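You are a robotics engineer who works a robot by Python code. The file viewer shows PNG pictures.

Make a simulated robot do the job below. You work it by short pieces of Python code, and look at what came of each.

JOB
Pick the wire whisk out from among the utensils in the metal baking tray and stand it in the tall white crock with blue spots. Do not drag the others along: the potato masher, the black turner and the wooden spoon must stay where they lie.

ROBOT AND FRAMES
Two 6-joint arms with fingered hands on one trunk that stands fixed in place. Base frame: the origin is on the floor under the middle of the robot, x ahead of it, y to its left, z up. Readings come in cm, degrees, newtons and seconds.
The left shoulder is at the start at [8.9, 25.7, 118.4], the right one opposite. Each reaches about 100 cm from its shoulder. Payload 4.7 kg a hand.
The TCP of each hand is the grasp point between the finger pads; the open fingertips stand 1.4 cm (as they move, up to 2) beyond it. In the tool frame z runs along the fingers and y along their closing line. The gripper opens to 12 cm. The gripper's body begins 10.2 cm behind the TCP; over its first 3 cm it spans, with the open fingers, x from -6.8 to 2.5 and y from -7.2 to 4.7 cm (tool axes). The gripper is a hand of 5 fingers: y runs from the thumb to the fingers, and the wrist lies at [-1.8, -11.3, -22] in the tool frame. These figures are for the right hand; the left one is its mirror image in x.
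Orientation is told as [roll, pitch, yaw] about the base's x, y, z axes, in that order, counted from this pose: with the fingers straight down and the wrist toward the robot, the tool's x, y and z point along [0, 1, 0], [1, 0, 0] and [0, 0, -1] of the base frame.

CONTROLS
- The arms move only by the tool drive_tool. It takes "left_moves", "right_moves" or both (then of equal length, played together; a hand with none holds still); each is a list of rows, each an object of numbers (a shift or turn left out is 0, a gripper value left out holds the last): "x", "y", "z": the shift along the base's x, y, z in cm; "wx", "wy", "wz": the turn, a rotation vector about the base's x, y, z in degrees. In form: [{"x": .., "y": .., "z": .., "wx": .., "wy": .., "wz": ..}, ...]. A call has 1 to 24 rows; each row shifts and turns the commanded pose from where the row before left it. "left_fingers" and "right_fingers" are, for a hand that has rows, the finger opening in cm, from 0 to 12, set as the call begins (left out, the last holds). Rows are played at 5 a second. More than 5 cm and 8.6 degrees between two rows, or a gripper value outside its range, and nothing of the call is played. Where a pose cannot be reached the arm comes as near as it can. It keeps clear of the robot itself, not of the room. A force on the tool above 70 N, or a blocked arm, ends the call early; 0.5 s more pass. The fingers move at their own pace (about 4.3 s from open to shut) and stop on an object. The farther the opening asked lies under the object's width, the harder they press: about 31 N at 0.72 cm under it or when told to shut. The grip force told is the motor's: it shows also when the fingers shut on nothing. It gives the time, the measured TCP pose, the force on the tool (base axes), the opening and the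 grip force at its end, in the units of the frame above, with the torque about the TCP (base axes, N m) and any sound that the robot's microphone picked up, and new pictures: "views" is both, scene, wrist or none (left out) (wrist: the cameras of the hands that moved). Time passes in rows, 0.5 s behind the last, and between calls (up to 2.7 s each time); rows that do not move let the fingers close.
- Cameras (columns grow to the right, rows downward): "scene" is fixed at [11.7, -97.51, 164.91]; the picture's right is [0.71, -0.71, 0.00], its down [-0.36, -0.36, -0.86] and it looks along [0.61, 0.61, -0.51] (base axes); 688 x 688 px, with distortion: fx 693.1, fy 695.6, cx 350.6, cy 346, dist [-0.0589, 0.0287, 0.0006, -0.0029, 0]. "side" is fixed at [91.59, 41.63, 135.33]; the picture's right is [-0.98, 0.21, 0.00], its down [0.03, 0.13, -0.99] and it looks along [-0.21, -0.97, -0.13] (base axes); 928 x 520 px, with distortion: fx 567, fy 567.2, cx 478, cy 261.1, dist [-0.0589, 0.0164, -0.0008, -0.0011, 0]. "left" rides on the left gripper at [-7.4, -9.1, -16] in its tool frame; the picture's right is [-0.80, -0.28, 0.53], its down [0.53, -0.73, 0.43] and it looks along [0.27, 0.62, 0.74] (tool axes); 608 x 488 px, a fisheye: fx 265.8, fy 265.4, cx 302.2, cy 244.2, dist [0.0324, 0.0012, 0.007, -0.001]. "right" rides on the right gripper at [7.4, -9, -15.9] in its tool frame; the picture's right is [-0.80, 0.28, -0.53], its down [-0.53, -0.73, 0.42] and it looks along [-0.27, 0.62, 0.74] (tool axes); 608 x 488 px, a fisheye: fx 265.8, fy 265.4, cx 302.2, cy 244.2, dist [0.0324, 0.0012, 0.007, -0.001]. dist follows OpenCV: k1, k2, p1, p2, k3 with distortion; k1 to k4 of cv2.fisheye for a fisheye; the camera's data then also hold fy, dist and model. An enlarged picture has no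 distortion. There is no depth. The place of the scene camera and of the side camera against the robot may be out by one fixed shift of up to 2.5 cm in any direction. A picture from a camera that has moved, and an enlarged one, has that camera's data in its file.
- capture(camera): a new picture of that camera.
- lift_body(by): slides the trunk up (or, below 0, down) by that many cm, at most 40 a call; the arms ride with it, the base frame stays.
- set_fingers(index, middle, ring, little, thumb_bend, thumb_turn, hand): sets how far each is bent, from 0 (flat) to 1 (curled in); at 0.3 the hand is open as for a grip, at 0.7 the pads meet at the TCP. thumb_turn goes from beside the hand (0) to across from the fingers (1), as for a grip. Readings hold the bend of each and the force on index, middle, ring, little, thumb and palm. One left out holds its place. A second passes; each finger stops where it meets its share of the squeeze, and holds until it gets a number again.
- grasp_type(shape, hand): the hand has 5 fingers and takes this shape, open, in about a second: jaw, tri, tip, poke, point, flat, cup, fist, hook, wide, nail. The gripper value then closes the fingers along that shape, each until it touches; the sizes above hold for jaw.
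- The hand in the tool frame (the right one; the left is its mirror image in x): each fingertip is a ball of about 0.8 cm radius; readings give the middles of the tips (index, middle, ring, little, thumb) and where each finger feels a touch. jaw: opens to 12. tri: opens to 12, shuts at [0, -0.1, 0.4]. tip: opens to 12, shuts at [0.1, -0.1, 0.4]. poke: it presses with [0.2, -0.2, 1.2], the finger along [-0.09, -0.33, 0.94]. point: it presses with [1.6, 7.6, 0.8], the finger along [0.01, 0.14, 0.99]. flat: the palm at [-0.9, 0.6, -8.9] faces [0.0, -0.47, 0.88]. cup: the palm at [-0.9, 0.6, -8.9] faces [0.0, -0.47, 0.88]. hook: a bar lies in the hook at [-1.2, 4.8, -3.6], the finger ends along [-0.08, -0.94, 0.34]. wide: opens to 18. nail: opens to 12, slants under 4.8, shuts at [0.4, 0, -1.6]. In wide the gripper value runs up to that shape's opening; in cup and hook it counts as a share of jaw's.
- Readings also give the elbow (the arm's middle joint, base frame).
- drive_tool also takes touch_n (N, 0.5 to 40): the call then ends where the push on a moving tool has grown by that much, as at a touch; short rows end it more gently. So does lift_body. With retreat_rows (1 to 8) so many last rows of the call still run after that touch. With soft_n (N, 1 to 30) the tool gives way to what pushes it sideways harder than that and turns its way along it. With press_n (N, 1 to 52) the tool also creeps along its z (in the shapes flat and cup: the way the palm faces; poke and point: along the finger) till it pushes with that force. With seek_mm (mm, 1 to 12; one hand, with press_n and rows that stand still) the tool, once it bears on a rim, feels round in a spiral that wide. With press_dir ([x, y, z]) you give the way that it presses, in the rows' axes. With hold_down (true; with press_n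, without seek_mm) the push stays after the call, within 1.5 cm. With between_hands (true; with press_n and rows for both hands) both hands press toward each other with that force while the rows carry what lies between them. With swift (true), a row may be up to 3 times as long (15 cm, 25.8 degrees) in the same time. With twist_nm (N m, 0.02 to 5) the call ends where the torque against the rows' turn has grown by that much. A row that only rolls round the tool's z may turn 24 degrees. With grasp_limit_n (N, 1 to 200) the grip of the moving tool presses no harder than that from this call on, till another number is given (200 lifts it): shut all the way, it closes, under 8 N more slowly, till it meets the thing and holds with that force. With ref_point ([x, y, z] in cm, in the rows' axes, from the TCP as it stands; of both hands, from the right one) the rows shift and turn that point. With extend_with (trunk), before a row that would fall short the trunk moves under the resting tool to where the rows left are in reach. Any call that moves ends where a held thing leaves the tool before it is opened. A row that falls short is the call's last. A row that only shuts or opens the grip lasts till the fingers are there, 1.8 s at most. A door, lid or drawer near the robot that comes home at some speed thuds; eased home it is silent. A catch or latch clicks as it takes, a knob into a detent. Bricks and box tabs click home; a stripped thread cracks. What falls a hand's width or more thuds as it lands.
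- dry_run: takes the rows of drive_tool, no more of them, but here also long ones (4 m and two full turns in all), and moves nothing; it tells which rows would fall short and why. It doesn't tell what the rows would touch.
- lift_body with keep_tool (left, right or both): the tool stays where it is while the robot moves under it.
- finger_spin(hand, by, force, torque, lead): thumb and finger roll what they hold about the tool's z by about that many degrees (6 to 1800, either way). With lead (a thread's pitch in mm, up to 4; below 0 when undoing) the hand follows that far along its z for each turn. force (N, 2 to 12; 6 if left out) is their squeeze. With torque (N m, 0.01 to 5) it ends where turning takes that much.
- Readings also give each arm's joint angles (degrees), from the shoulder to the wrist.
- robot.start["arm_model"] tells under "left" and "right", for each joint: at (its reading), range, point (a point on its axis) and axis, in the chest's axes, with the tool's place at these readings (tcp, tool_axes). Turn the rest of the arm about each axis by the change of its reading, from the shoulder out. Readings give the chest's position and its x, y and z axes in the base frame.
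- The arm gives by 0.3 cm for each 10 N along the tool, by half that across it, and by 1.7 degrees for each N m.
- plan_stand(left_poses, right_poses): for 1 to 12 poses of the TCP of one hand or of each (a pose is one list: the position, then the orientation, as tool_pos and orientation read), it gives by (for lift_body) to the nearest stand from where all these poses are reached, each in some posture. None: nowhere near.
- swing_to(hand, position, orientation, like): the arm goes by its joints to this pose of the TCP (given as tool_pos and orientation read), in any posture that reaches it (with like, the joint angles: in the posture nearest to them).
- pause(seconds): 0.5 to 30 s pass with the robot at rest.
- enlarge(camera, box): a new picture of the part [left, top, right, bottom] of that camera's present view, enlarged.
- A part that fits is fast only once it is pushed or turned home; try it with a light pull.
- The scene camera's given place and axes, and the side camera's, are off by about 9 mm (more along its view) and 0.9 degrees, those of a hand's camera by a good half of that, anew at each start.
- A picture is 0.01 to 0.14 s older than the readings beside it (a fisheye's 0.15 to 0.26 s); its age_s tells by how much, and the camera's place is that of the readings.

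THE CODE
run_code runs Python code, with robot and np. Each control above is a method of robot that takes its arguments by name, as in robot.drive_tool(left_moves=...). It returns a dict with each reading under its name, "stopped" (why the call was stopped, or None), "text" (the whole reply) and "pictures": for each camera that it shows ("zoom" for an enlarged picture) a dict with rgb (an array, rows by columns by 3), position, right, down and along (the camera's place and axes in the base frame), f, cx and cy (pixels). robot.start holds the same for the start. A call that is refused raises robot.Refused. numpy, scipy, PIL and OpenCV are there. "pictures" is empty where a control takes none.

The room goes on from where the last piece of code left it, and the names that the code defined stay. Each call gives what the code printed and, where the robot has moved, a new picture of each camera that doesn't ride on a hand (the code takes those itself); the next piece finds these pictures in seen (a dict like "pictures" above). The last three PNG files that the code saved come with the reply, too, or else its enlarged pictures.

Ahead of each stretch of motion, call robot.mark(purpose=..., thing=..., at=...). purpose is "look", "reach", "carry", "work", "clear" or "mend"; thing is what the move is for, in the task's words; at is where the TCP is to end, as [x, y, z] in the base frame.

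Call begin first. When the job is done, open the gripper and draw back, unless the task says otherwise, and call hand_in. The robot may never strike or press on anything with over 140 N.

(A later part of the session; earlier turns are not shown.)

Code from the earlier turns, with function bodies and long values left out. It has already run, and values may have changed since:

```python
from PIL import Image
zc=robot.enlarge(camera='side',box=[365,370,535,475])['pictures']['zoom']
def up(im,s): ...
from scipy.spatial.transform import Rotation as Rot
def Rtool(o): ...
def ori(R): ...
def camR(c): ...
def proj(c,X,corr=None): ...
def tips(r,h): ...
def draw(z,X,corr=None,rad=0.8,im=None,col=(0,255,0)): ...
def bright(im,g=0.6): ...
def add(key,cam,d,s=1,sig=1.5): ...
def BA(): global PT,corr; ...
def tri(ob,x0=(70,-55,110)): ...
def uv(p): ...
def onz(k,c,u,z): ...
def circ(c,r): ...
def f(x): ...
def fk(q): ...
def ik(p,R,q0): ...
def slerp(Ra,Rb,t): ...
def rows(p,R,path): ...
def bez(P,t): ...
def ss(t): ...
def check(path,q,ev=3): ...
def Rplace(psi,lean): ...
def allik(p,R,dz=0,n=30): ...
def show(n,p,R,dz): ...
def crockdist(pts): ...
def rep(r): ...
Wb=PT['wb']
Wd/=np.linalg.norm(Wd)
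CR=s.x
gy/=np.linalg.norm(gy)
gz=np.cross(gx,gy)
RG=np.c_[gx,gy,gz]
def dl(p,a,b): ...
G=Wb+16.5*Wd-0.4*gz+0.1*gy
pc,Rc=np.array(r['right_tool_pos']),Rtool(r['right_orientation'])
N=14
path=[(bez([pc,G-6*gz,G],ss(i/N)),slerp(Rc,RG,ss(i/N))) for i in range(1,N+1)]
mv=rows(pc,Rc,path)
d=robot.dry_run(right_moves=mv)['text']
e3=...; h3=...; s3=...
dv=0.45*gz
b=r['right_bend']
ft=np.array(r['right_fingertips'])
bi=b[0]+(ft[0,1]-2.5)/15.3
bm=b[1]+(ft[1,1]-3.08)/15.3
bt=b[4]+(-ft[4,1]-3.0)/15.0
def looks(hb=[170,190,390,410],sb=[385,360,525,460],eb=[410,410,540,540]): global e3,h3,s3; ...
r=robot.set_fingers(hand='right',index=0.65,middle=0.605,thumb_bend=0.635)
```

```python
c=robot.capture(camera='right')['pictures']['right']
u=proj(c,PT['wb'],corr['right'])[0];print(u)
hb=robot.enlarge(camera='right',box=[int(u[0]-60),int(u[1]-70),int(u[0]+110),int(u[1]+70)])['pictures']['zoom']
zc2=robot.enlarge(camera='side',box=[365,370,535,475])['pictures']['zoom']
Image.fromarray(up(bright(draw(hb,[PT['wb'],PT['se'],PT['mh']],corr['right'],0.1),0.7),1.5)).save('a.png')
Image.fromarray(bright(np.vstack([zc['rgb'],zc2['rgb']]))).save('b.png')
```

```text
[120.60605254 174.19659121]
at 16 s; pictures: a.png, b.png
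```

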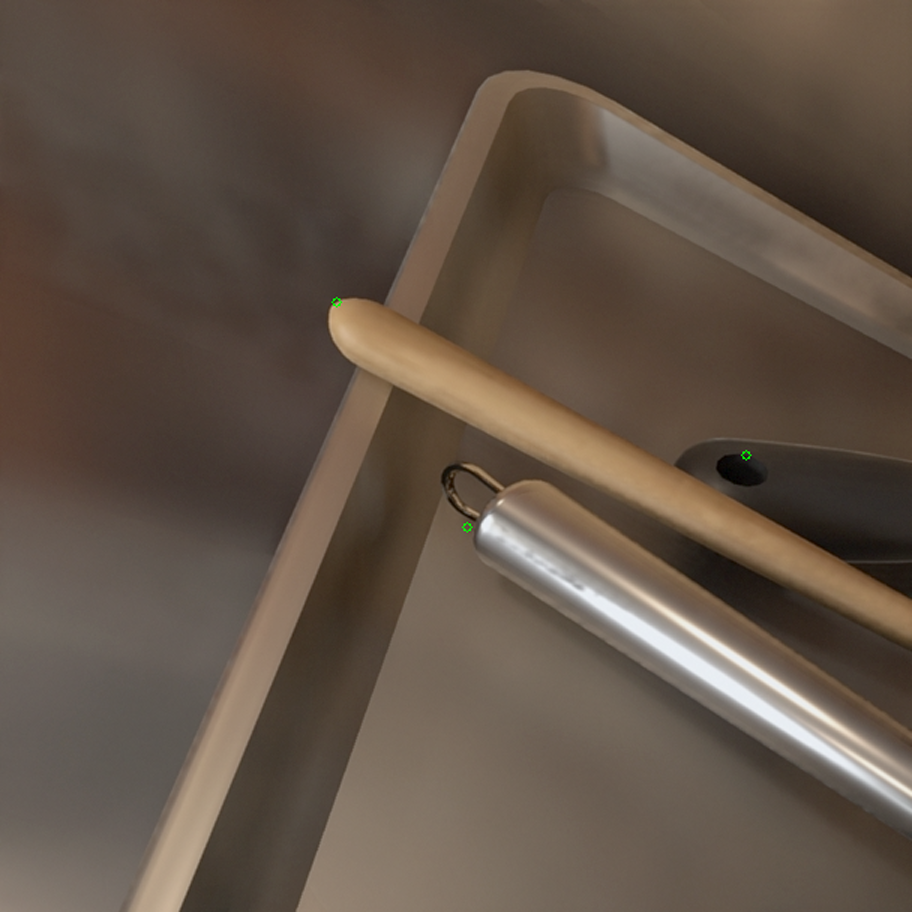

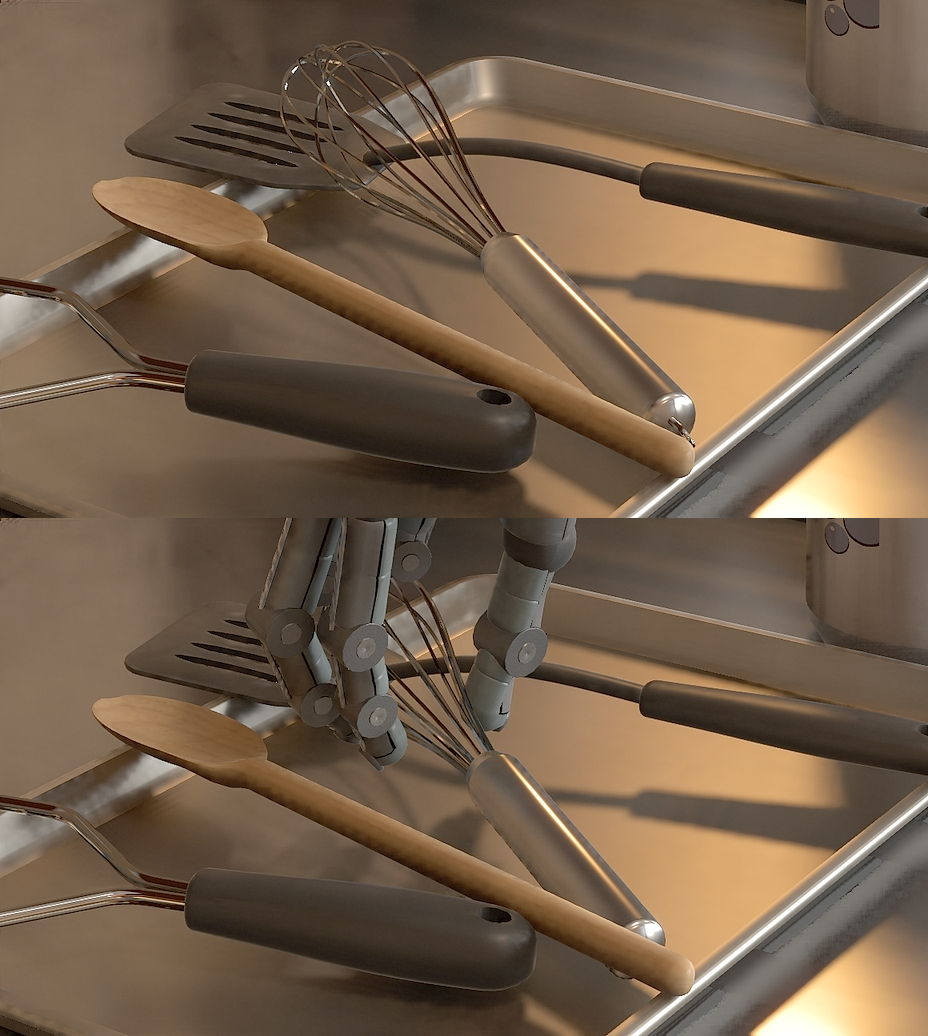

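```python
r=robot.pause(seconds=0.5);rep(r)
```

```text
stopped None
t: 16.8
right_tool_pos: [78.84, -53.49, 95.2]
right_orientation: [-7.5, 0.1, 18.7]
right_wrist_force: [-0.6, 0.3, 0.2]
right_mean force: [-0.68, -0.39, -0.17]
right_wrist_torque: [-0.03, 0.0, 0.03]
right_grip_width: 2.87
right_finger_force: 10.1
right_shape: fingers
right_bend: [0.6, 0.59, 0.95, 0.96, 0.64, 1.0]
right_finger forces: [3.6, 6.1, 0.1, 0.1, 9.8, 0.0]
right_fingertips: [[0.76, 2.19, 0.69], [-1.22, 2.36, 0.55], [-2.99, -0.85, -6.66], [-4.29, -1.02, -7.38], [0.18, -2.22, 0.49]]
right_touch: [[0.65, 1.6, 0.42], [-1.44, 1.83, 0.29], -, -, [0.0, -1.61, 0.07]]
right_joint angles: [37.3, 38.2, 0.0, 60.4, 44.5, -65.4, -29.6]
right_elbow: [35.11, -50.03, 113.46]
trunk travel left (down, up): [-84.8, 9.2]
chest position: [0.7, -0.39, 137.02]
at 17 s; pictures: scene, side
```

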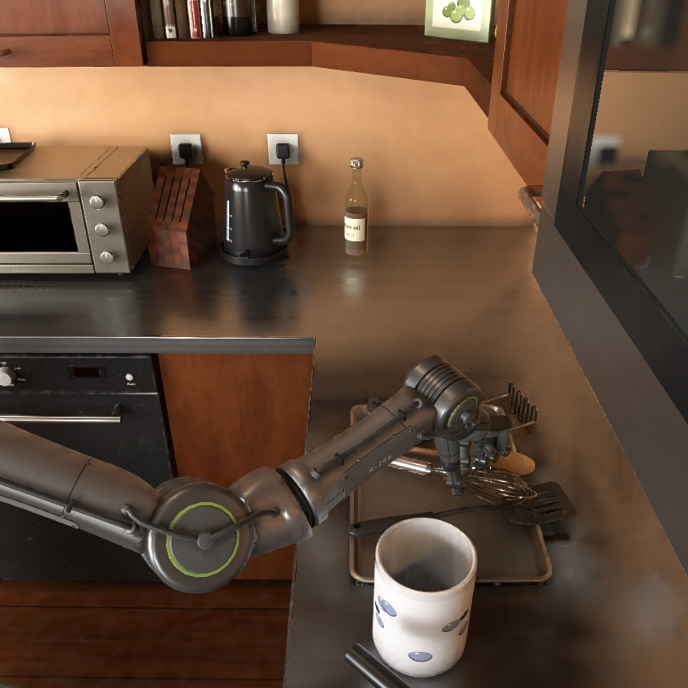

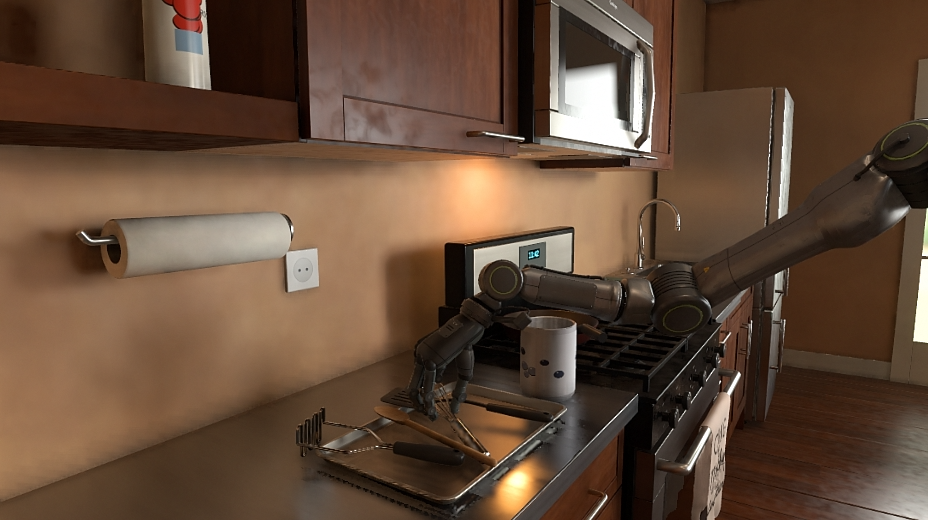

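```python
pc,Rc=np.array(r['right_tool_pos']),Rtool(r['right_orientation'])
zs=[0.25,0.7,1.4,2.3,3.3,4.3,5.1,5.5];ys=[1,2.2,3,3,3,3,3,3]
path=[(pc+[0,0,z]-gy*0.12*z,Rot.from_euler('z',y,degrees=True).as_matrix()@Rc) for z,y in zip(zs,ys)]
robot.mark(purpose='carry',thing='wire whisk',at=path[-1][0].tolist())
r=robot.drive_tool(right_moves=rows(pc,Rc,path),grasp_limit_n=31);rep(r)
looks(hb=[70,110,400,420],sb=[365,340,535,475],eb=[340,370,560,560])
```

```text
max step 1.01 1.2
stopped None
t: 19.0
right_tool_pos: [78.27, -53.78, 100.55]
right_orientation: [-7.3, -0.1, 22.0]
right_wrist_force: [-0.7, 0.3, -0.2]
right_wrist_torque: [-0.06, -0.04, -0.01]
right_grip_width: 2.77
right_finger_force: 7.6
right_shape: fingers
right_bend: [0.6, 0.59, 0.95, 0.96, 0.6, 1.0]
right_finger forces: [4.1, 3.4, 0.4, 0.0, 7.3, 0.1]
right_fingertips: [[0.76, 2.19, 0.69], [-1.3, 2.48, 0.46], [-2.99, -0.85, -6.66], [-4.29, -1.02, -7.38], [-0.1, -2.01, 0.17]]
right_touch: [[0.67, 1.58, 0.33], [-1.43, 1.88, 0.12], [-3.57, 1.11, -3.57], -, [-0.15, -1.31, 0.0]]
right_joint angles: [38.5, 41.6, 0.0, 65.2, 48.5, -71.4, -29.7]
right_elbow: [35.26, -51.99, 115.58]
right joints allow a turn about the tool's z of: [140.0, -40.0]
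trunk travel left (down, up): [-84.8, 9.2]
chest position: [0.7, -0.4, 137.02]
at 19 s; pictures: scene, side, a.png, b.png, c.png
```

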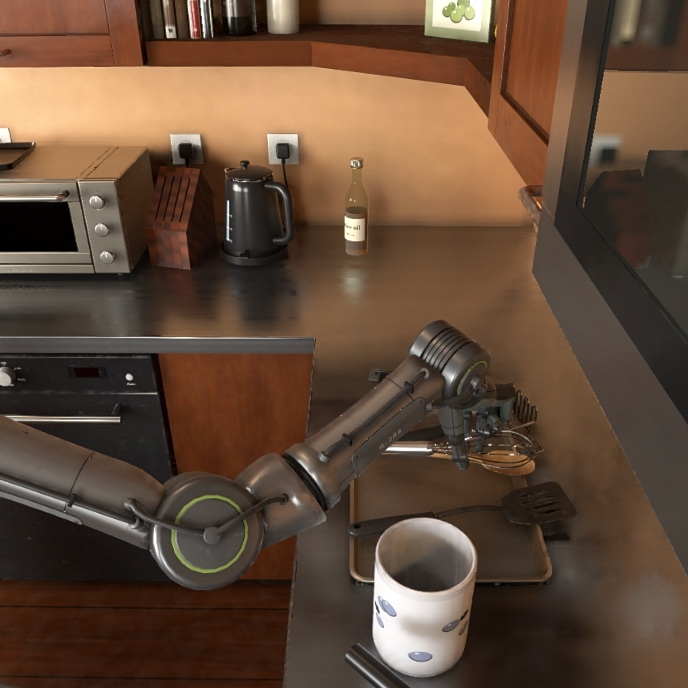

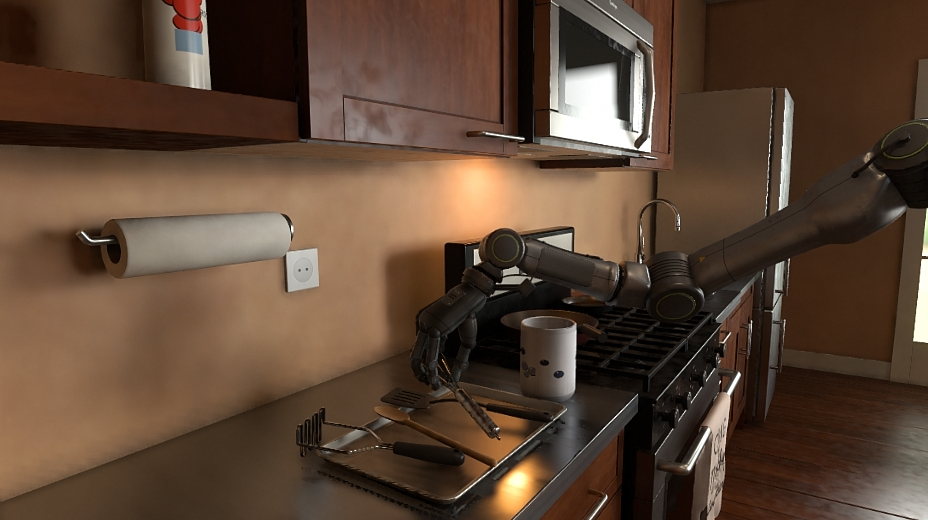

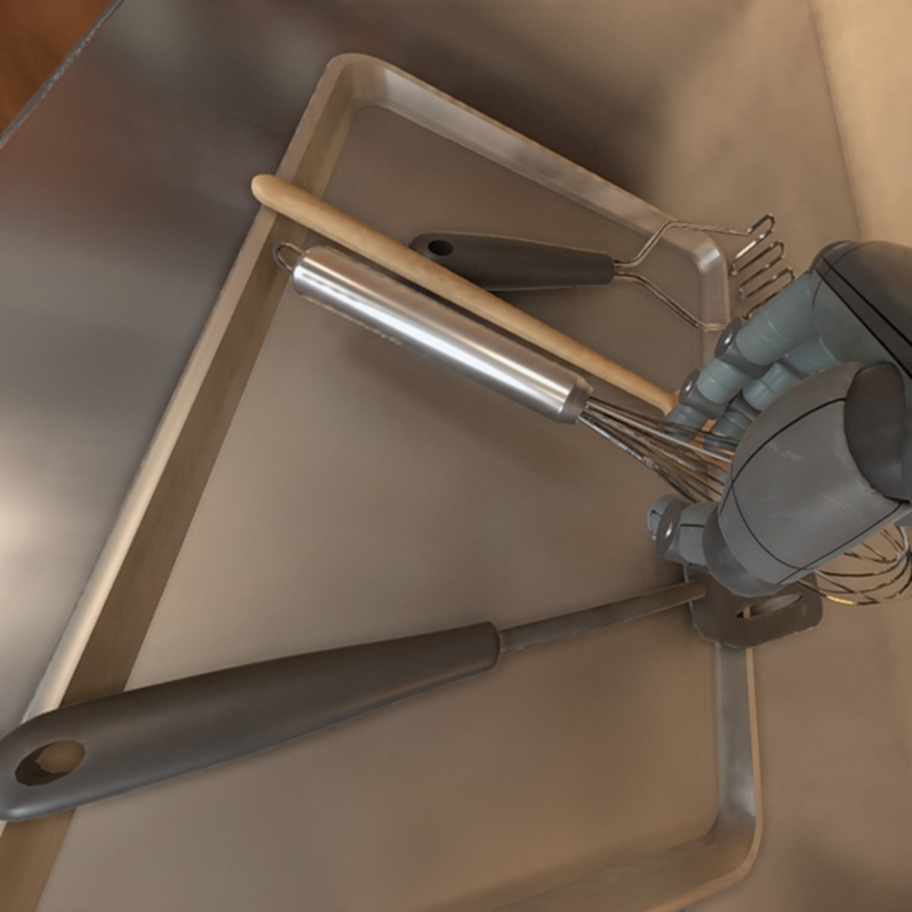

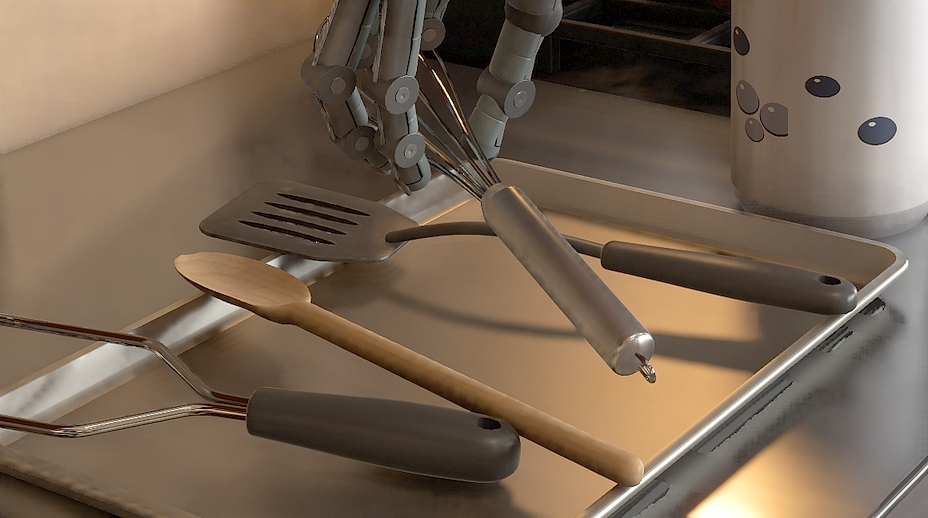

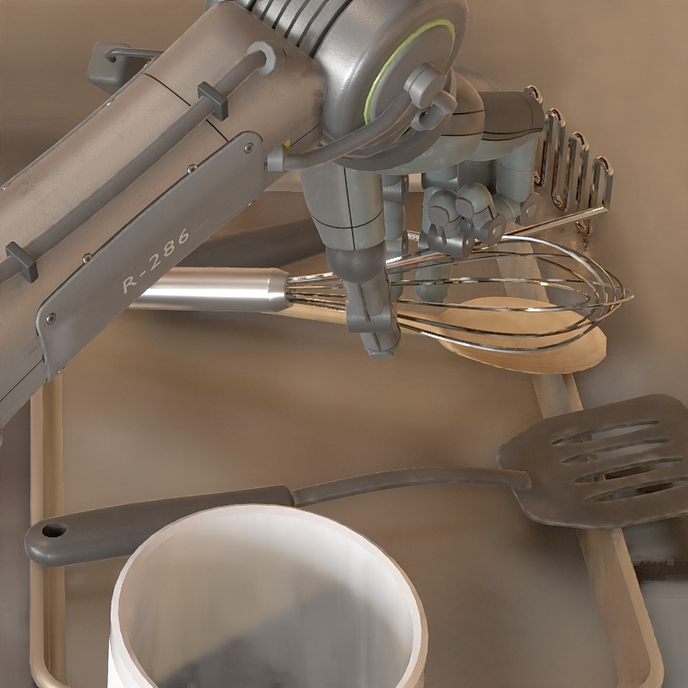

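```python
pc,Rc=np.array(r['right_tool_pos']),Rtool(r['right_orientation'])
H=lambda x,y:((x+.5)/1.5-.5,(y+.5)/1.5-.5)
b_,e1=tri([('right',h3,H(302,268)),('side',s3,(636,356))]);l_,e2_=tri([('right',h3,H(276,250)),('side',s3,(652,377))])
f_,e3_=tri([('right',h3,H(584,405)),('scene',e3,(288,289)),('side',s3,(497,199))])
print(b_,l_,f_,e1,e2_,e3_)
tb,tl,tf_=[(v-pc)@Rc for v in(b_,l_,f_)];td=(tb-tf_)/np.linalg.norm(tb-tf_)
print('tool',tb.round(2),tl.round(2),tf_.round(2),td.round(3))
print('tip proj',proj(e3,b_-Rc@td*27.4,corr['scene']))
def Rfor(psi,lean):
    # tool orientation with the whisk leaning by lean toward heading psi
    Rw,h=Rplace(psi,lean)
    zz=np.array([0,0,1.])-td*td[2];zz/=np.linalg.norm(zz)
    return Rw@np.c_[td,np.cross(zz,td),zz].T,h
D=np.array([0.3,0,21.9])
for psi in(-72,-80):
    RA,h=Rfor(psi,6)
    LA=np.array([CR[0],CR[1],CR[2]+3.5])+h*0.8
    A_=LA-RA@tl
    N=24
    path=[(bez([pc,pc+[-1,0,17],A_+[7,4,5],A_],ss(i/N)),slerp(Rc,RA,ss(i/N))) for i in range(1,N+1)]
    print(psi);check([(p-D,R) for p,R in path],r['right_joint angles'])
    for p,R in path[::2]: print('loop',uv(p+R@tl),'dist',np.linalg.norm((p+R@tl-CR[:3])[:2]).round(1),'head',uv(p+R@(tb-27.4*td)),'knuckle',uv(p+R@[-6.8,5,-9]))
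```

```text
[ 72.64218682 -39.05395136  95.97904419] [ 72.42771759 -37.9402657   95.59244936] [ 76.75072345 -49.17167481  99.44159783] 1.845408676932576 0.47138477138380236 1.288365930153147
tool [16.22  0.29  2.53] [17.37  0.51  2.77] [4.94 0.32 0.48] [ 0.984 -0.002  0.179]
tip proj [[626.66071383 294.60227907]]
-72
0 [ 78.  -53.8  78.9] [ 39.  42.   0.  64.  49. -71. -31.] 0.0 elbow [ 61.6 -11.5  93.9] wrist [ 87.6   7.1 101. ]
3 [ 77.5 -53.9  82.4] [ 38.  43.   0.  71.  45. -74. -27.] 0.0 elbow [ 61.8 -12.4  94.1] wrist [ 85.8   7.4 104.3]
6 [ 75.8 -55.   88.7] [ 38.  46.   0.  83.  39. -80. -23.] 0.0 elbow [ 62.3 -14.4  95.1] wrist [ 82.2   7.  110. ]
9 [ 72.2 -57.3  96. ] [ 36.  51.   0.  96.  35. -86. -21.] 0.0 elbow [ 63.  -18.3  97.2] wrist [ 77.6   4.6 115.6]
12 [ 67.1 -60.7 102.1] [ 31.  61.   0. 108.  33. -87. -18.] 0.0 elbow [ 63.  -24.6 100.4] wrist [ 72.7   0.5 119.1]
15 [ 61.9 -64.1 105.7] [ 22.  72.   0. 118.  30. -83. -13.] 0.0 elbow [ 61.3 -32.6 105. ] wrist [ 68.5  -4.  119.4]
18 [ 57.9 -66.6 106.4] [ 10.  82.   0. 124.  22. -76.  -4.] 0.0 elbow [ 58.4 -38.8 109.9] wrist [ 65.6  -7.6 117. ]
21 [ 55.7 -67.9 105.7] [  2.  86.   0. 127.  13. -73.   2.] 0.0 elbow [ 56.6 -41.4 112.1] wrist [ 64.   -9.5 114.1]
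23 [ 55.3 -68.2 105.5] [ -0.  86.   0. 128.  11. -72.   3.] 0.0 elbow [ 56.3 -41.7 112.1] wrist [ 63.7  -9.9 113.3]
loop [78.1 24.4 95.8] dist 32.2 head [103.   13.6 104.6] knuckle [100.4  19.7 110.6]
loop [78.2 24.1 96.9] dist 31.9 head [102.7  13.5 106.9] knuckle [ 99.9  19.7 112.8]
loop [78.5 23.3 99.1] dist 31.1 head [102.2  12.9 111.2] knuckle [ 99.   19.4 116.6]
loop [ 78.9  21.5 101.8] dist 29.2 head [101.2  11.6 116.7] knuckle [ 97.6  18.3 121.4]
loop [ 79.5  18.5 104.8] dist 26.2 head [ 99.9   9.3 122.6] knuckle [ 95.8  16.3 126.6]
loop [ 80.3  14.4 107.6] dist 22.0 head [ 98.1   6.2 128.4] knuckle [ 93.6  13.4 131.4]
loop [ 81.3   9.6 109.8] dist 17.0 head [ 96.1   2.6 133.2] knuckle [ 91.4  10.  135.2]
loop [ 82.4   4.6 111.2] dist 12.0 head [ 94.   -1.  136.7] knuckle [ 89.2   6.5 137.5]
loop [8.350e+01 1.000e-01 1.117e+02] dist 7.3 head [ 92.   -4.2 138.6] knuckle [ 87.2   3.4 138.4]
loop [ 84.5  -3.5 111.3] dist 3.6 head [ 90.3  -6.6 139.1] knuckle [ 85.6   1.  138.2]
loop [ 85.3  -6.  110.6] dist 1.1 head [ 89.1  -8.1 138.8] knuckle [ 84.4  -0.6 137.3]
loop [ 85.7  -7.3 110. ] dist 0.7 head [ 88.4  -8.9 138.4] knuckle [ 83.8  -1.3 136.5]
-80
0 [ 78.  -53.8  78.9] [ 39.  42.   0.  64.  48. -71. -31.] 0.0 elbow [ 61.6 -11.5  93.9] wrist [ 87.6   7.1 101. ]
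3 [ 77.5 -53.9  82.4] [ 39.  43.   0.  71.  44. -75. -27.] 0.0 elbow [ 61.8 -12.2  94.1] wrist [ 85.8   7.6 104.4]
6 [ 75.8 -55.   88.7] [ 38.  45.   0.  83.  37. -81. -22.] 0.0 elbow [ 62.3 -13.9  95.1] wrist [ 82.1   7.5 110.1]
9 [ 72.  -57.3  96. ] [ 37.  50.   0.  96.  32. -89. -19.] 0.0 elbow [ 63.1 -17.1  97. ] wrist [ 77.4   5.6 115.9]
12 [ 66.8 -60.7 102.1] [ 33.  58.   0. 108.  28. -93. -18.] 0.0 elbow [ 63.3 -22.5  99.6] wrist [ 72.4   2.  119.4]
15 [ 61.5 -64.1 105.7] [ 26.  67.   0. 118.  24. -92. -14.] 0.0 elbow [ 62.1 -29.3 102.7] wrist [ 68.2  -1.9 119.6]
18 [ 57.5 -66.6 106.4] [ 17.  74.   0. 124.  18. -89. -10.] 0.0 elbow [ 59.9 -35.  105.1] wrist [ 65.3  -5.  117. ]
21 [ 55.3 -68.  105.7] [ 10.  75.   0. 127.  10. -86.  -7.] 0.0 elbow [ 58.2 -37.7 105.3] wrist [ 63.9  -6.6 114.1]
23 [ 54.8 -68.2 105.5] [  9.  75.   0. 128.   8. -86.  -7.] 0.0 elbow [ 57.8 -38.1 105.1] wrist [ 63.6  -6.9 113.3]
loop [78.1 24.4 95.8] dist 32.2 head [103.   13.6 104.6] knuckle [100.4  19.7 110.6]
loop [78.2 24.2 96.9] dist 32.0 head [102.7  13.4 106.9] knuckle [100.   19.7 112.8]
loop [78.5 23.5 99.1] dist 31.2 head [102.1  12.8 111.2] knuckle [ 99.1  19.4 116.5]
loop [ 79.   21.8 101.8] dist 29.4 head [101.1  11.4 116.6] knuckle [ 97.7  18.3 121.3]
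loop [ 79.7  18.8 104.8] dist 26.4 head [ 99.7   9.  122.6] knuckle [ 95.9  16.3 126.5]
loop [ 80.5  14.7 107.6] dist 22.2 head [ 97.9   5.8 128.4] knuckle [ 93.9  13.4 131.3]
loop [ 81.4   9.8 109.8] dist 17.3 head [ 95.9   2.1 133.2] knuckle [ 91.7   9.9 135.1]
loop [ 82.4   4.8 111.2] dist 12.1 head [ 93.7  -1.5 136.7] knuckle [ 89.6   6.4 137.5]
loop [ 83.5   0.2 111.6] dist 7.4 head [ 91.7  -4.7 138.6] knuckle [ 87.7   3.4 138.4]
loop [ 84.5  -3.5 111.3] dist 3.6 head [ 90.   -7.1 139.1] knuckle [ 86.2   1.  138.1]
loop [ 85.2  -6.1 110.6] dist 1.0 head [ 88.8  -8.6 138.8] knuckle [ 85.2  -0.5 137.3]
loop [ 85.7  -7.3 110. ] dist 0.7 head [ 88.1  -9.3 138.4] knuckle [ 84.6  -1.2 136.5]
at 19 s; pictures: none, as the robot has not moved
```

```python
psi=-80
RA,h=Rfor(psi,3)
LA=np.array([CR[0],CR[1],CR[2]+2.0])
A_=LA-RA@tl
N=24
path=[(bez([pc,pc+[-4,3,16],A_+[2,6,6],A_],ss(i/N)),slerp(Rc,RA,ss(i/N))) for i in range(1,N+1)]
check([(p-D,R) for p,R in path],r['right_joint angles'])
mn=99;mc=99
for p,R in path:
    hd=uv(p+R@(tb-24.6*td));lp=p+R@tl
    mn=min(mn,np.hypot(max(0,96-hd[0]),max(0,139-hd[2]))-2.8,np.hypot(93-hd[0],143.2-hd[2])-3.4)
    if np.linalg.norm((lp-CR[:3])[:2])>3: mc=min(mc,np.hypot(max(0,np.linalg.norm((lp-CR[:3])[:2])-5.7),lp[2]-CR[2]))
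print('cabinet',mn,'rim',mc)
mv=rows(pc,Rc,path);d=robot.dry_run(right_moves=mv)['text'];print(d)
if 'every row is in reach' in d and mn>4.5 and mc>2.5:
    robot.mark(purpose='carry',thing='wire whisk',at=A_.tolist())
    r=robot.drive_tool(right_moves=mv);rep(r)
    looks(hb=[50,90,400,420],sb=[440,160,680,340],eb=[310,300,570,610])
```

```text
0 [ 77.9 -53.7  78.9] [ 39.  42.   0.  64.  48. -71. -31.] 0.0 elbow [ 61.6 -11.6  93.8] wrist [ 87.6   7.1 101. ]
3 [ 76.9 -53.3  82.2] [ 37.  42.   0.  74.  43. -75. -25.] 0.0 elbow [ 61.4 -12.7  93.5] wrist [ 84.8   7.6 104.2]
6 [ 74.1 -53.4  88.3] [ 36.  45.   0.  88.  36. -83. -19.] 0.0 elbow [ 61.5 -14.8  93.8] wrist [ 79.6   7.5 109.6]
9 [ 69.3 -54.9  95.3] [ 34.  50.   0. 104.  30. -92. -16.] 0.0 elbow [ 62.1 -18.2  95.4] wrist [ 73.4   5.5 115. ]
12 [ 63.6 -57.9 101.4] [ 31.  57.   0. 117.  26. -98. -14.] 0.0 elbow [ 62.4 -23.4  98.2] wrist [ 67.8   2.  118.2]
15 [ 58.7 -61.4 104.8] [ 24.  65.   0. 126.  21. -97. -13.] 0.0 elbow [ 61.4 -29.7 101.2] wrist [ 63.9  -1.7 118. ]
18 [ 55.8 -64.4 105.3] [ 15.  70.   0. 130.  12. -93. -11.] 0.0 elbow [ 59.3 -34.4 102.2] wrist [ 62.1  -4.3 115. ]
21 [ 54.7 -66.2 104.4] [ 10.  69.   0. 130.   3. -89. -12.] 0.0 elbow [ 57.6 -36.1 100.7] wrist [ 61.8  -5.5 111.7]
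23 [ 54.5 -66.5 104.1] [  9.  68.   0. 130.   0. -89. -13.] 0.0 elbow [ 57.2 -36.3 100.1] wrist [ 61.9  -5.7 110.8]
cabinet 6.662557793746893 rim 3.5700359995266098
max step 3.03 4.39
every row is in reach
right fingertips at the last pose, as now bent (base frame): [[57.0, -66.5, 125.1], [57.4, -66.8, 127.2], [53.0, -60.9, 130.4], [52.7, -60.6, 131.8], [52.8, -67.0, 126.0]]
stopped None
t: 24.1
right_tool_pos: [54.88, -66.35, 126.02]
right_orientation: [-77.0, -0.2, 10.2]
right_wrist_force: [-0.3, 0.5, 0.0]
right_wrist_torque: [-0.02, 0.0, -0.01]
right_grip_width: 2.78
right_finger_force: 6.9
right_shape: fingers
right_bend: [0.6, 0.59, 0.95, 0.96, 0.6, 1.0]
right_finger forces: [3.8, 3.3, 0.0, 0.1, 7.2, 0.0]
right_fingertips: [[0.76, 2.19, 0.69], [-1.3, 2.48, 0.46], [-2.99, -0.85, -6.66], [-4.29, -1.02, -7.38], [-0.1, -2.01, 0.17]]
right_touch: [[0.68, 1.6, 0.31], [-1.41, 1.94, 0.23], -, -, [-0.13, -1.29, 0.01]]
right_joint angles: [9.2, 68.0, 0.0, 130.9, 0.0, -89.3, -13.1]
right_elbow: [14.9, -65.99, 121.92]
right joints allow a turn about the tool's z of: [150.0, -50.0]
trunk travel left (down, up): [-84.8, 9.2]
chest position: [0.57, -0.3, 136.93]
at 24 s; pictures: scene, side, a.png, b.png, c.png
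```

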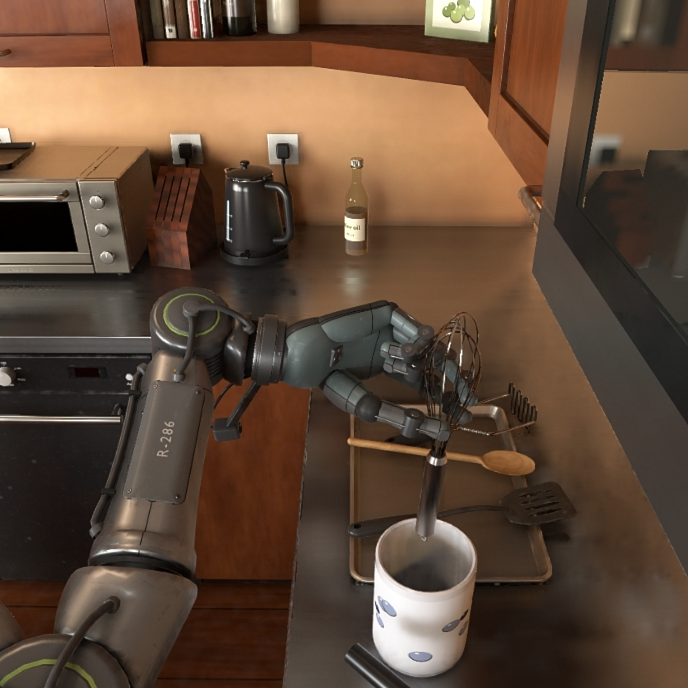

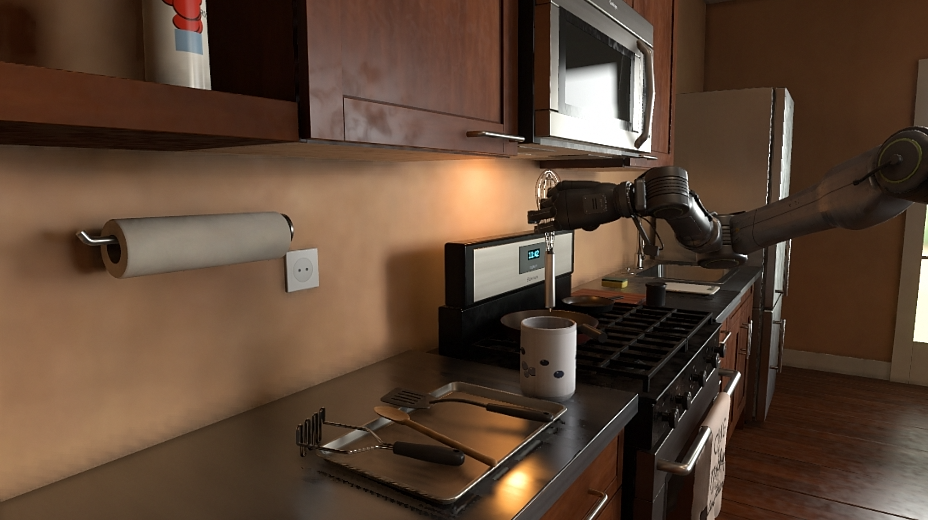

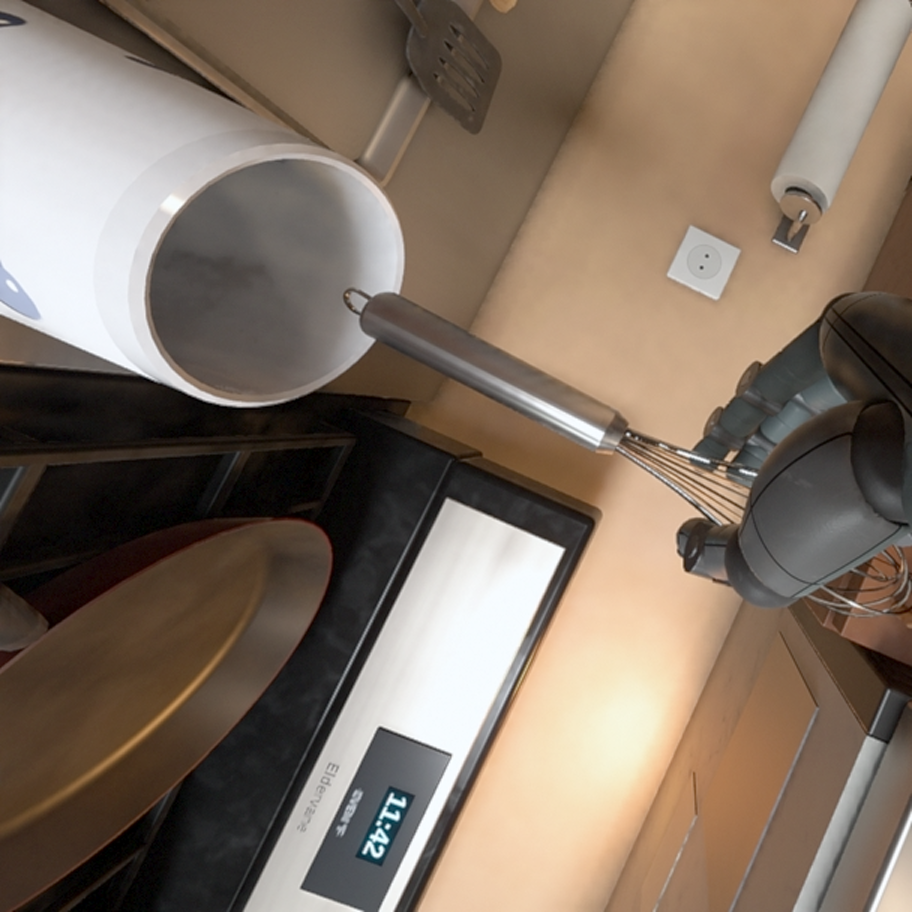

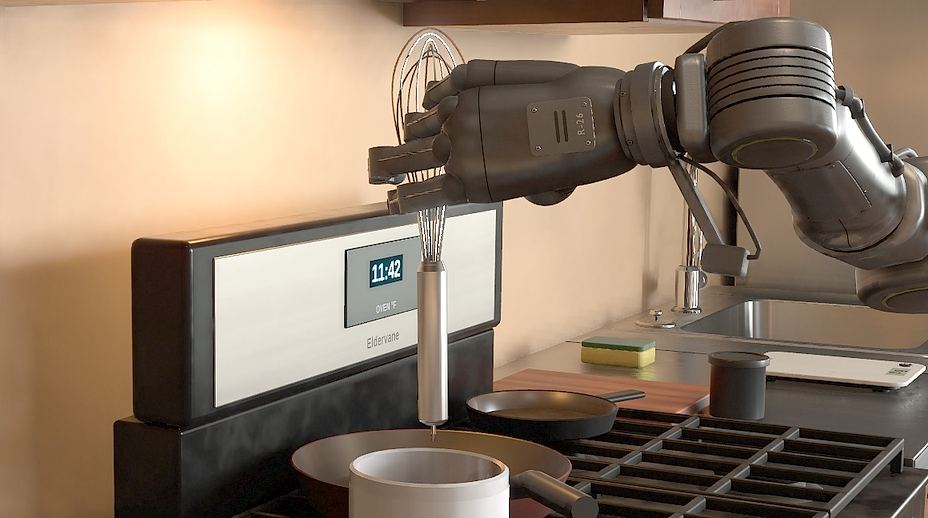

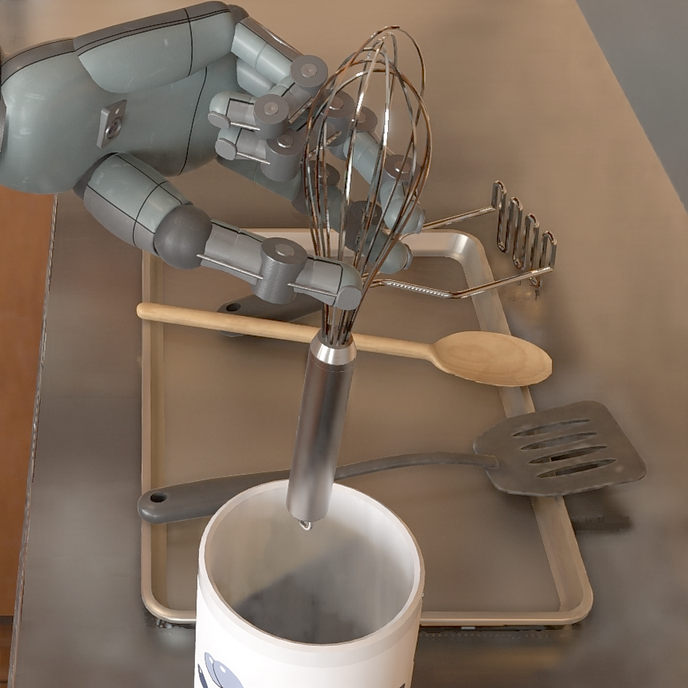

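```python
pc,Rc=np.array(r['right_tool_pos']),Rtool(r['right_orientation'])
l_,e_=tri([('right',h3,H(345,294)),('side',s3,(434,441)),('scene',e3,(306,529))]);print(l_,e_,(l_-pc)@Rc,tl)
tl=(l_-pc)@Rc
RF,h=Rfor(psi,12)
LF=np.array([CR[0],CR[1],94.2])-1.6*h
F1=LF-RF@tl
N=12
path=[]
for i in range(1,N+1):
    t=ss(i/N);R=slerp(Rc,RF,t);path.append((l_+(LF-l_)*t-R@tl,R))
mv=rows(pc,Rc,path);d=robot.dry_run(right_moves=mv+[dict(z=-3.2)])['text'];print(d)
if 'every row is in reach' in d:
    robot.mark(purpose='carry',thing='wire whisk',at=(F1-[0,0,2.3]).tolist())
    r=robot.drive_tool(right_moves=mv);rep(r)
    if not r['stopped']:
        r=robot.drive_tool(right_moves=[dict(z=-0.24)]*13,touch_n=1.5);rep(r)
    looks(hb=[50,90,400,420],sb=[470,250,660,410],eb=[330,420,560,688])
```

```text
[ 55.17450731 -64.73642727 108.54131845] 1.3281099579196163 [17.37806449  0.51457641  2.43572291] [17.3681658   0.50814564  2.77405112]
max step 1.85 1.15
every row is in reach
right fingertips at the last pose, as now bent (base frame): [[57.2, -68.0, 107.0], [57.6, -68.5, 109.0], [53.3, -63.3, 113.3], [53.1, -63.2, 114.7], [53.0, -68.6, 108.0]]
stopped None
t: 26.9
right_tool_pos: [55.07, -68.04, 111.11]
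right_orientation: [-67.5, -0.1, 10.0]
right_wrist_force: [0.0, 0.2, -1.3]
right_wrist_torque: [0.02, -0.02, -0.04]
right_grip_width: 2.78
right_finger_force: 7.7
right_shape: fingers
right_bend: [0.6, 0.59, 0.95, 0.96, 0.6, 1.0]
right_finger forces: [4.0, 3.4, 0.1, 0.0, 7.1, 0.1]
right_fingertips: [[0.76, 2.19, 0.69], [-1.3, 2.48, 0.46], [-2.99, -0.85, -6.66], [-4.29, -1.02, -7.38], [-0.1, -2.01, 0.17]]
right_touch: [[0.72, 1.62, 0.33], [-1.37, 1.95, 0.23], -, -, [-0.2, -1.3, -0.05]]
right_joint angles: [0.5, 56.3, 0.0, 121.4, -5.5, -75.3, -9.7]
right_elbow: [10.25, -62.2, 113.42]
right joints allow a turn about the tool's z of: [140.0, -80.0]
trunk travel left (down, up): [-84.8, 9.2]
chest position: [0.54, -0.3, 136.93]
stopped stopped in row 12 (right hand): the force on the tool changed by as much as was asked; the commanded pose now lies on the row's line, as far along as the tool got
t: 29.8
right_tool_pos: [54.92, -67.97, 108.89]
right_orientation: [-67.5, -0.1, 10.0]
right_wrist_force: [0.0, 0.6, -0.4]
right_wrist_torque: [-0.01, -0.02, -0.02]
right_grip_width: 2.67
right_finger_force: 6.7
right_shape: fingers
right_bend: [0.6, 0.58, 0.95, 0.96, 0.61, 1.0]
right_finger forces: [4.0, 2.1, 0.4, 0.0, 6.1, 0.1]
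right_fingertips: [[0.76, 2.19, 0.69], [-1.31, 2.5, 0.66], [-2.99, -0.85, -6.66], [-4.29, -1.02, -7.38], [-0.13, -1.98, 0.15]]
right_touch: [[0.66, 1.64, 0.38], [-1.25, 1.93, 0.29], [-3.6, 1.2, -3.48], -, [-0.23, -1.27, 0.01]]
right_joint angles: [-0.6, 53.5, 0.0, 119.8, -8.0, -72.7, -10.2]
right_elbow: [9.85, -61.17, 111.63]
right joints allow a turn about the tool's z of: [150.0, -80.0]
trunk travel left (down, up): [-84.7, 9.3]
chest position: [0.56, -0.31, 136.92]
stopped in row 12 (right hand): the force on the tool changed by as much as was asked; the commanded pose now lies on the row's line, as far along as the tool got
at 30 s; pictures: scene, side, a.png, b.png, c.png
```

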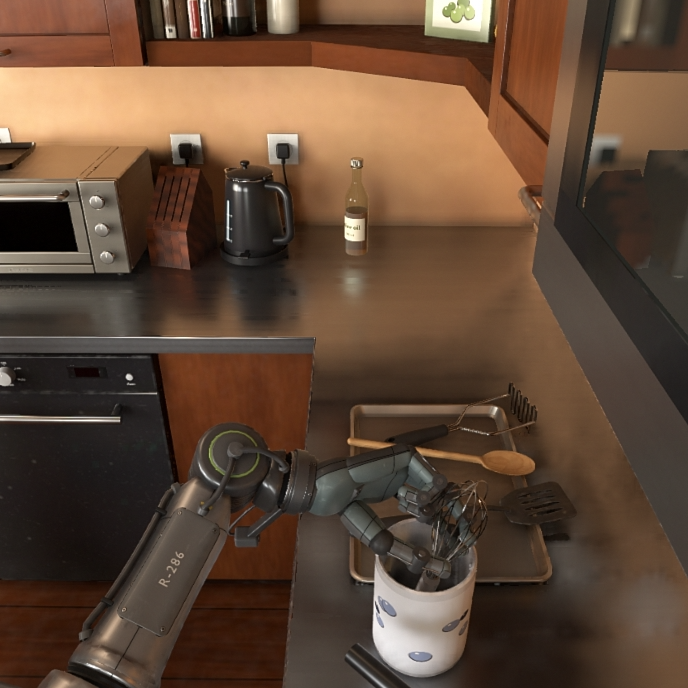

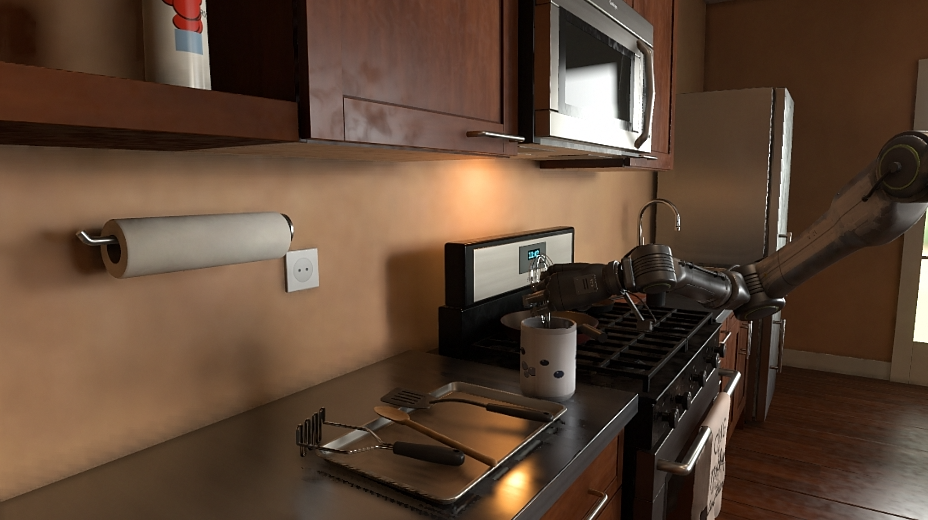

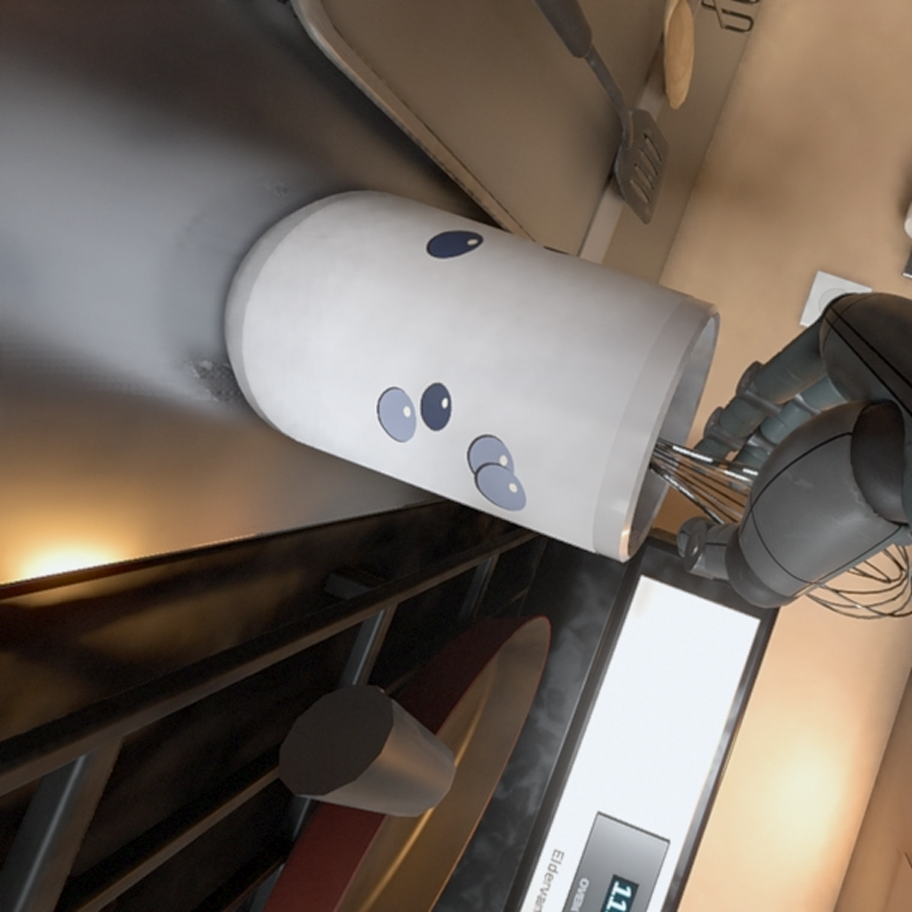

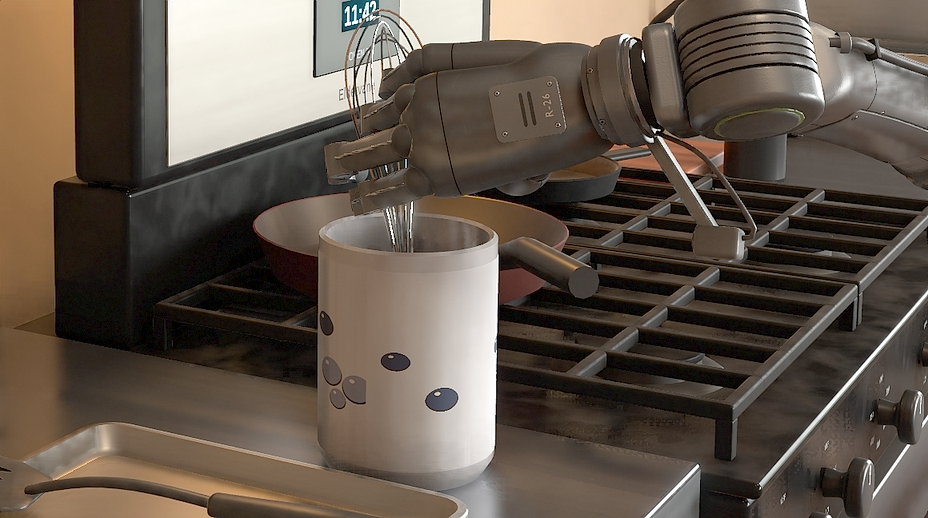

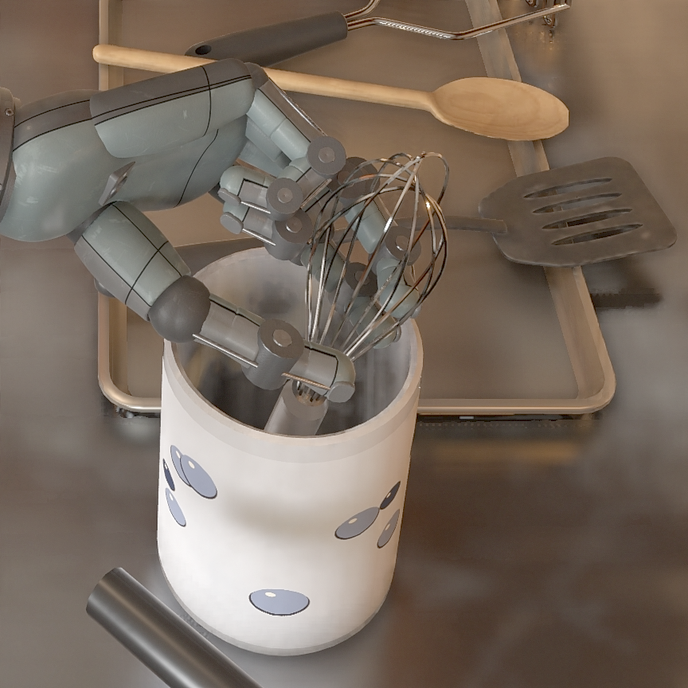

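```python
pc,Rc=np.array(r['right_tool_pos']),Rtool(r['right_orientation'])
E=pc+np.array([-4,14,10.])
robot.mark(purpose='clear',thing='wire whisk',at=E.tolist())
r=robot.set_fingers(hand='right',index=0.49,middle=0.48,thumb_bend=0.49);rep(r)
looks(hb=[150,170,430,430],sb=[470,250,660,410],eb=[330,420,560,688])
```

```text
stopped None
t: 30.7
right_tool_pos: [55.04, -68.0, 108.91]
right_orientation: [-67.5, -0.1, 10.0]
right_wrist_force: [-0.1, 1.3, -0.7]
right_mean force: [-0.19, 0.02, -0.14]
right_wrist_torque: [0.03, 0.01, 0.0]
right_grip_width: 6.59
right_finger_force: 0.0
right_shape: fingers
right_bend: [0.49, 0.48, 0.95, 0.96, 0.49, 1.0]
right_finger forces: [0.0, 0.0, 0.0, 0.0, 0.1, 0.1]
right_fingertips: [[0.65, 3.93, 0.48], [-1.26, 4.13, 0.43], [-2.99, -0.85, -6.66], [-4.29, -1.02, -7.38], [-0.38, -4.08, 0.28]]
right_joint angles: [-0.6, 53.6, 0.0, 119.8, -8.0, -72.7, -10.2]
right_elbow: [9.85, -61.17, 111.63]
trunk travel left (down, up): [-84.7, 9.3]
chest position: [0.53, -0.29, 136.93]
at 31 s; pictures: scene, side, a.png, b.png, c.png
```

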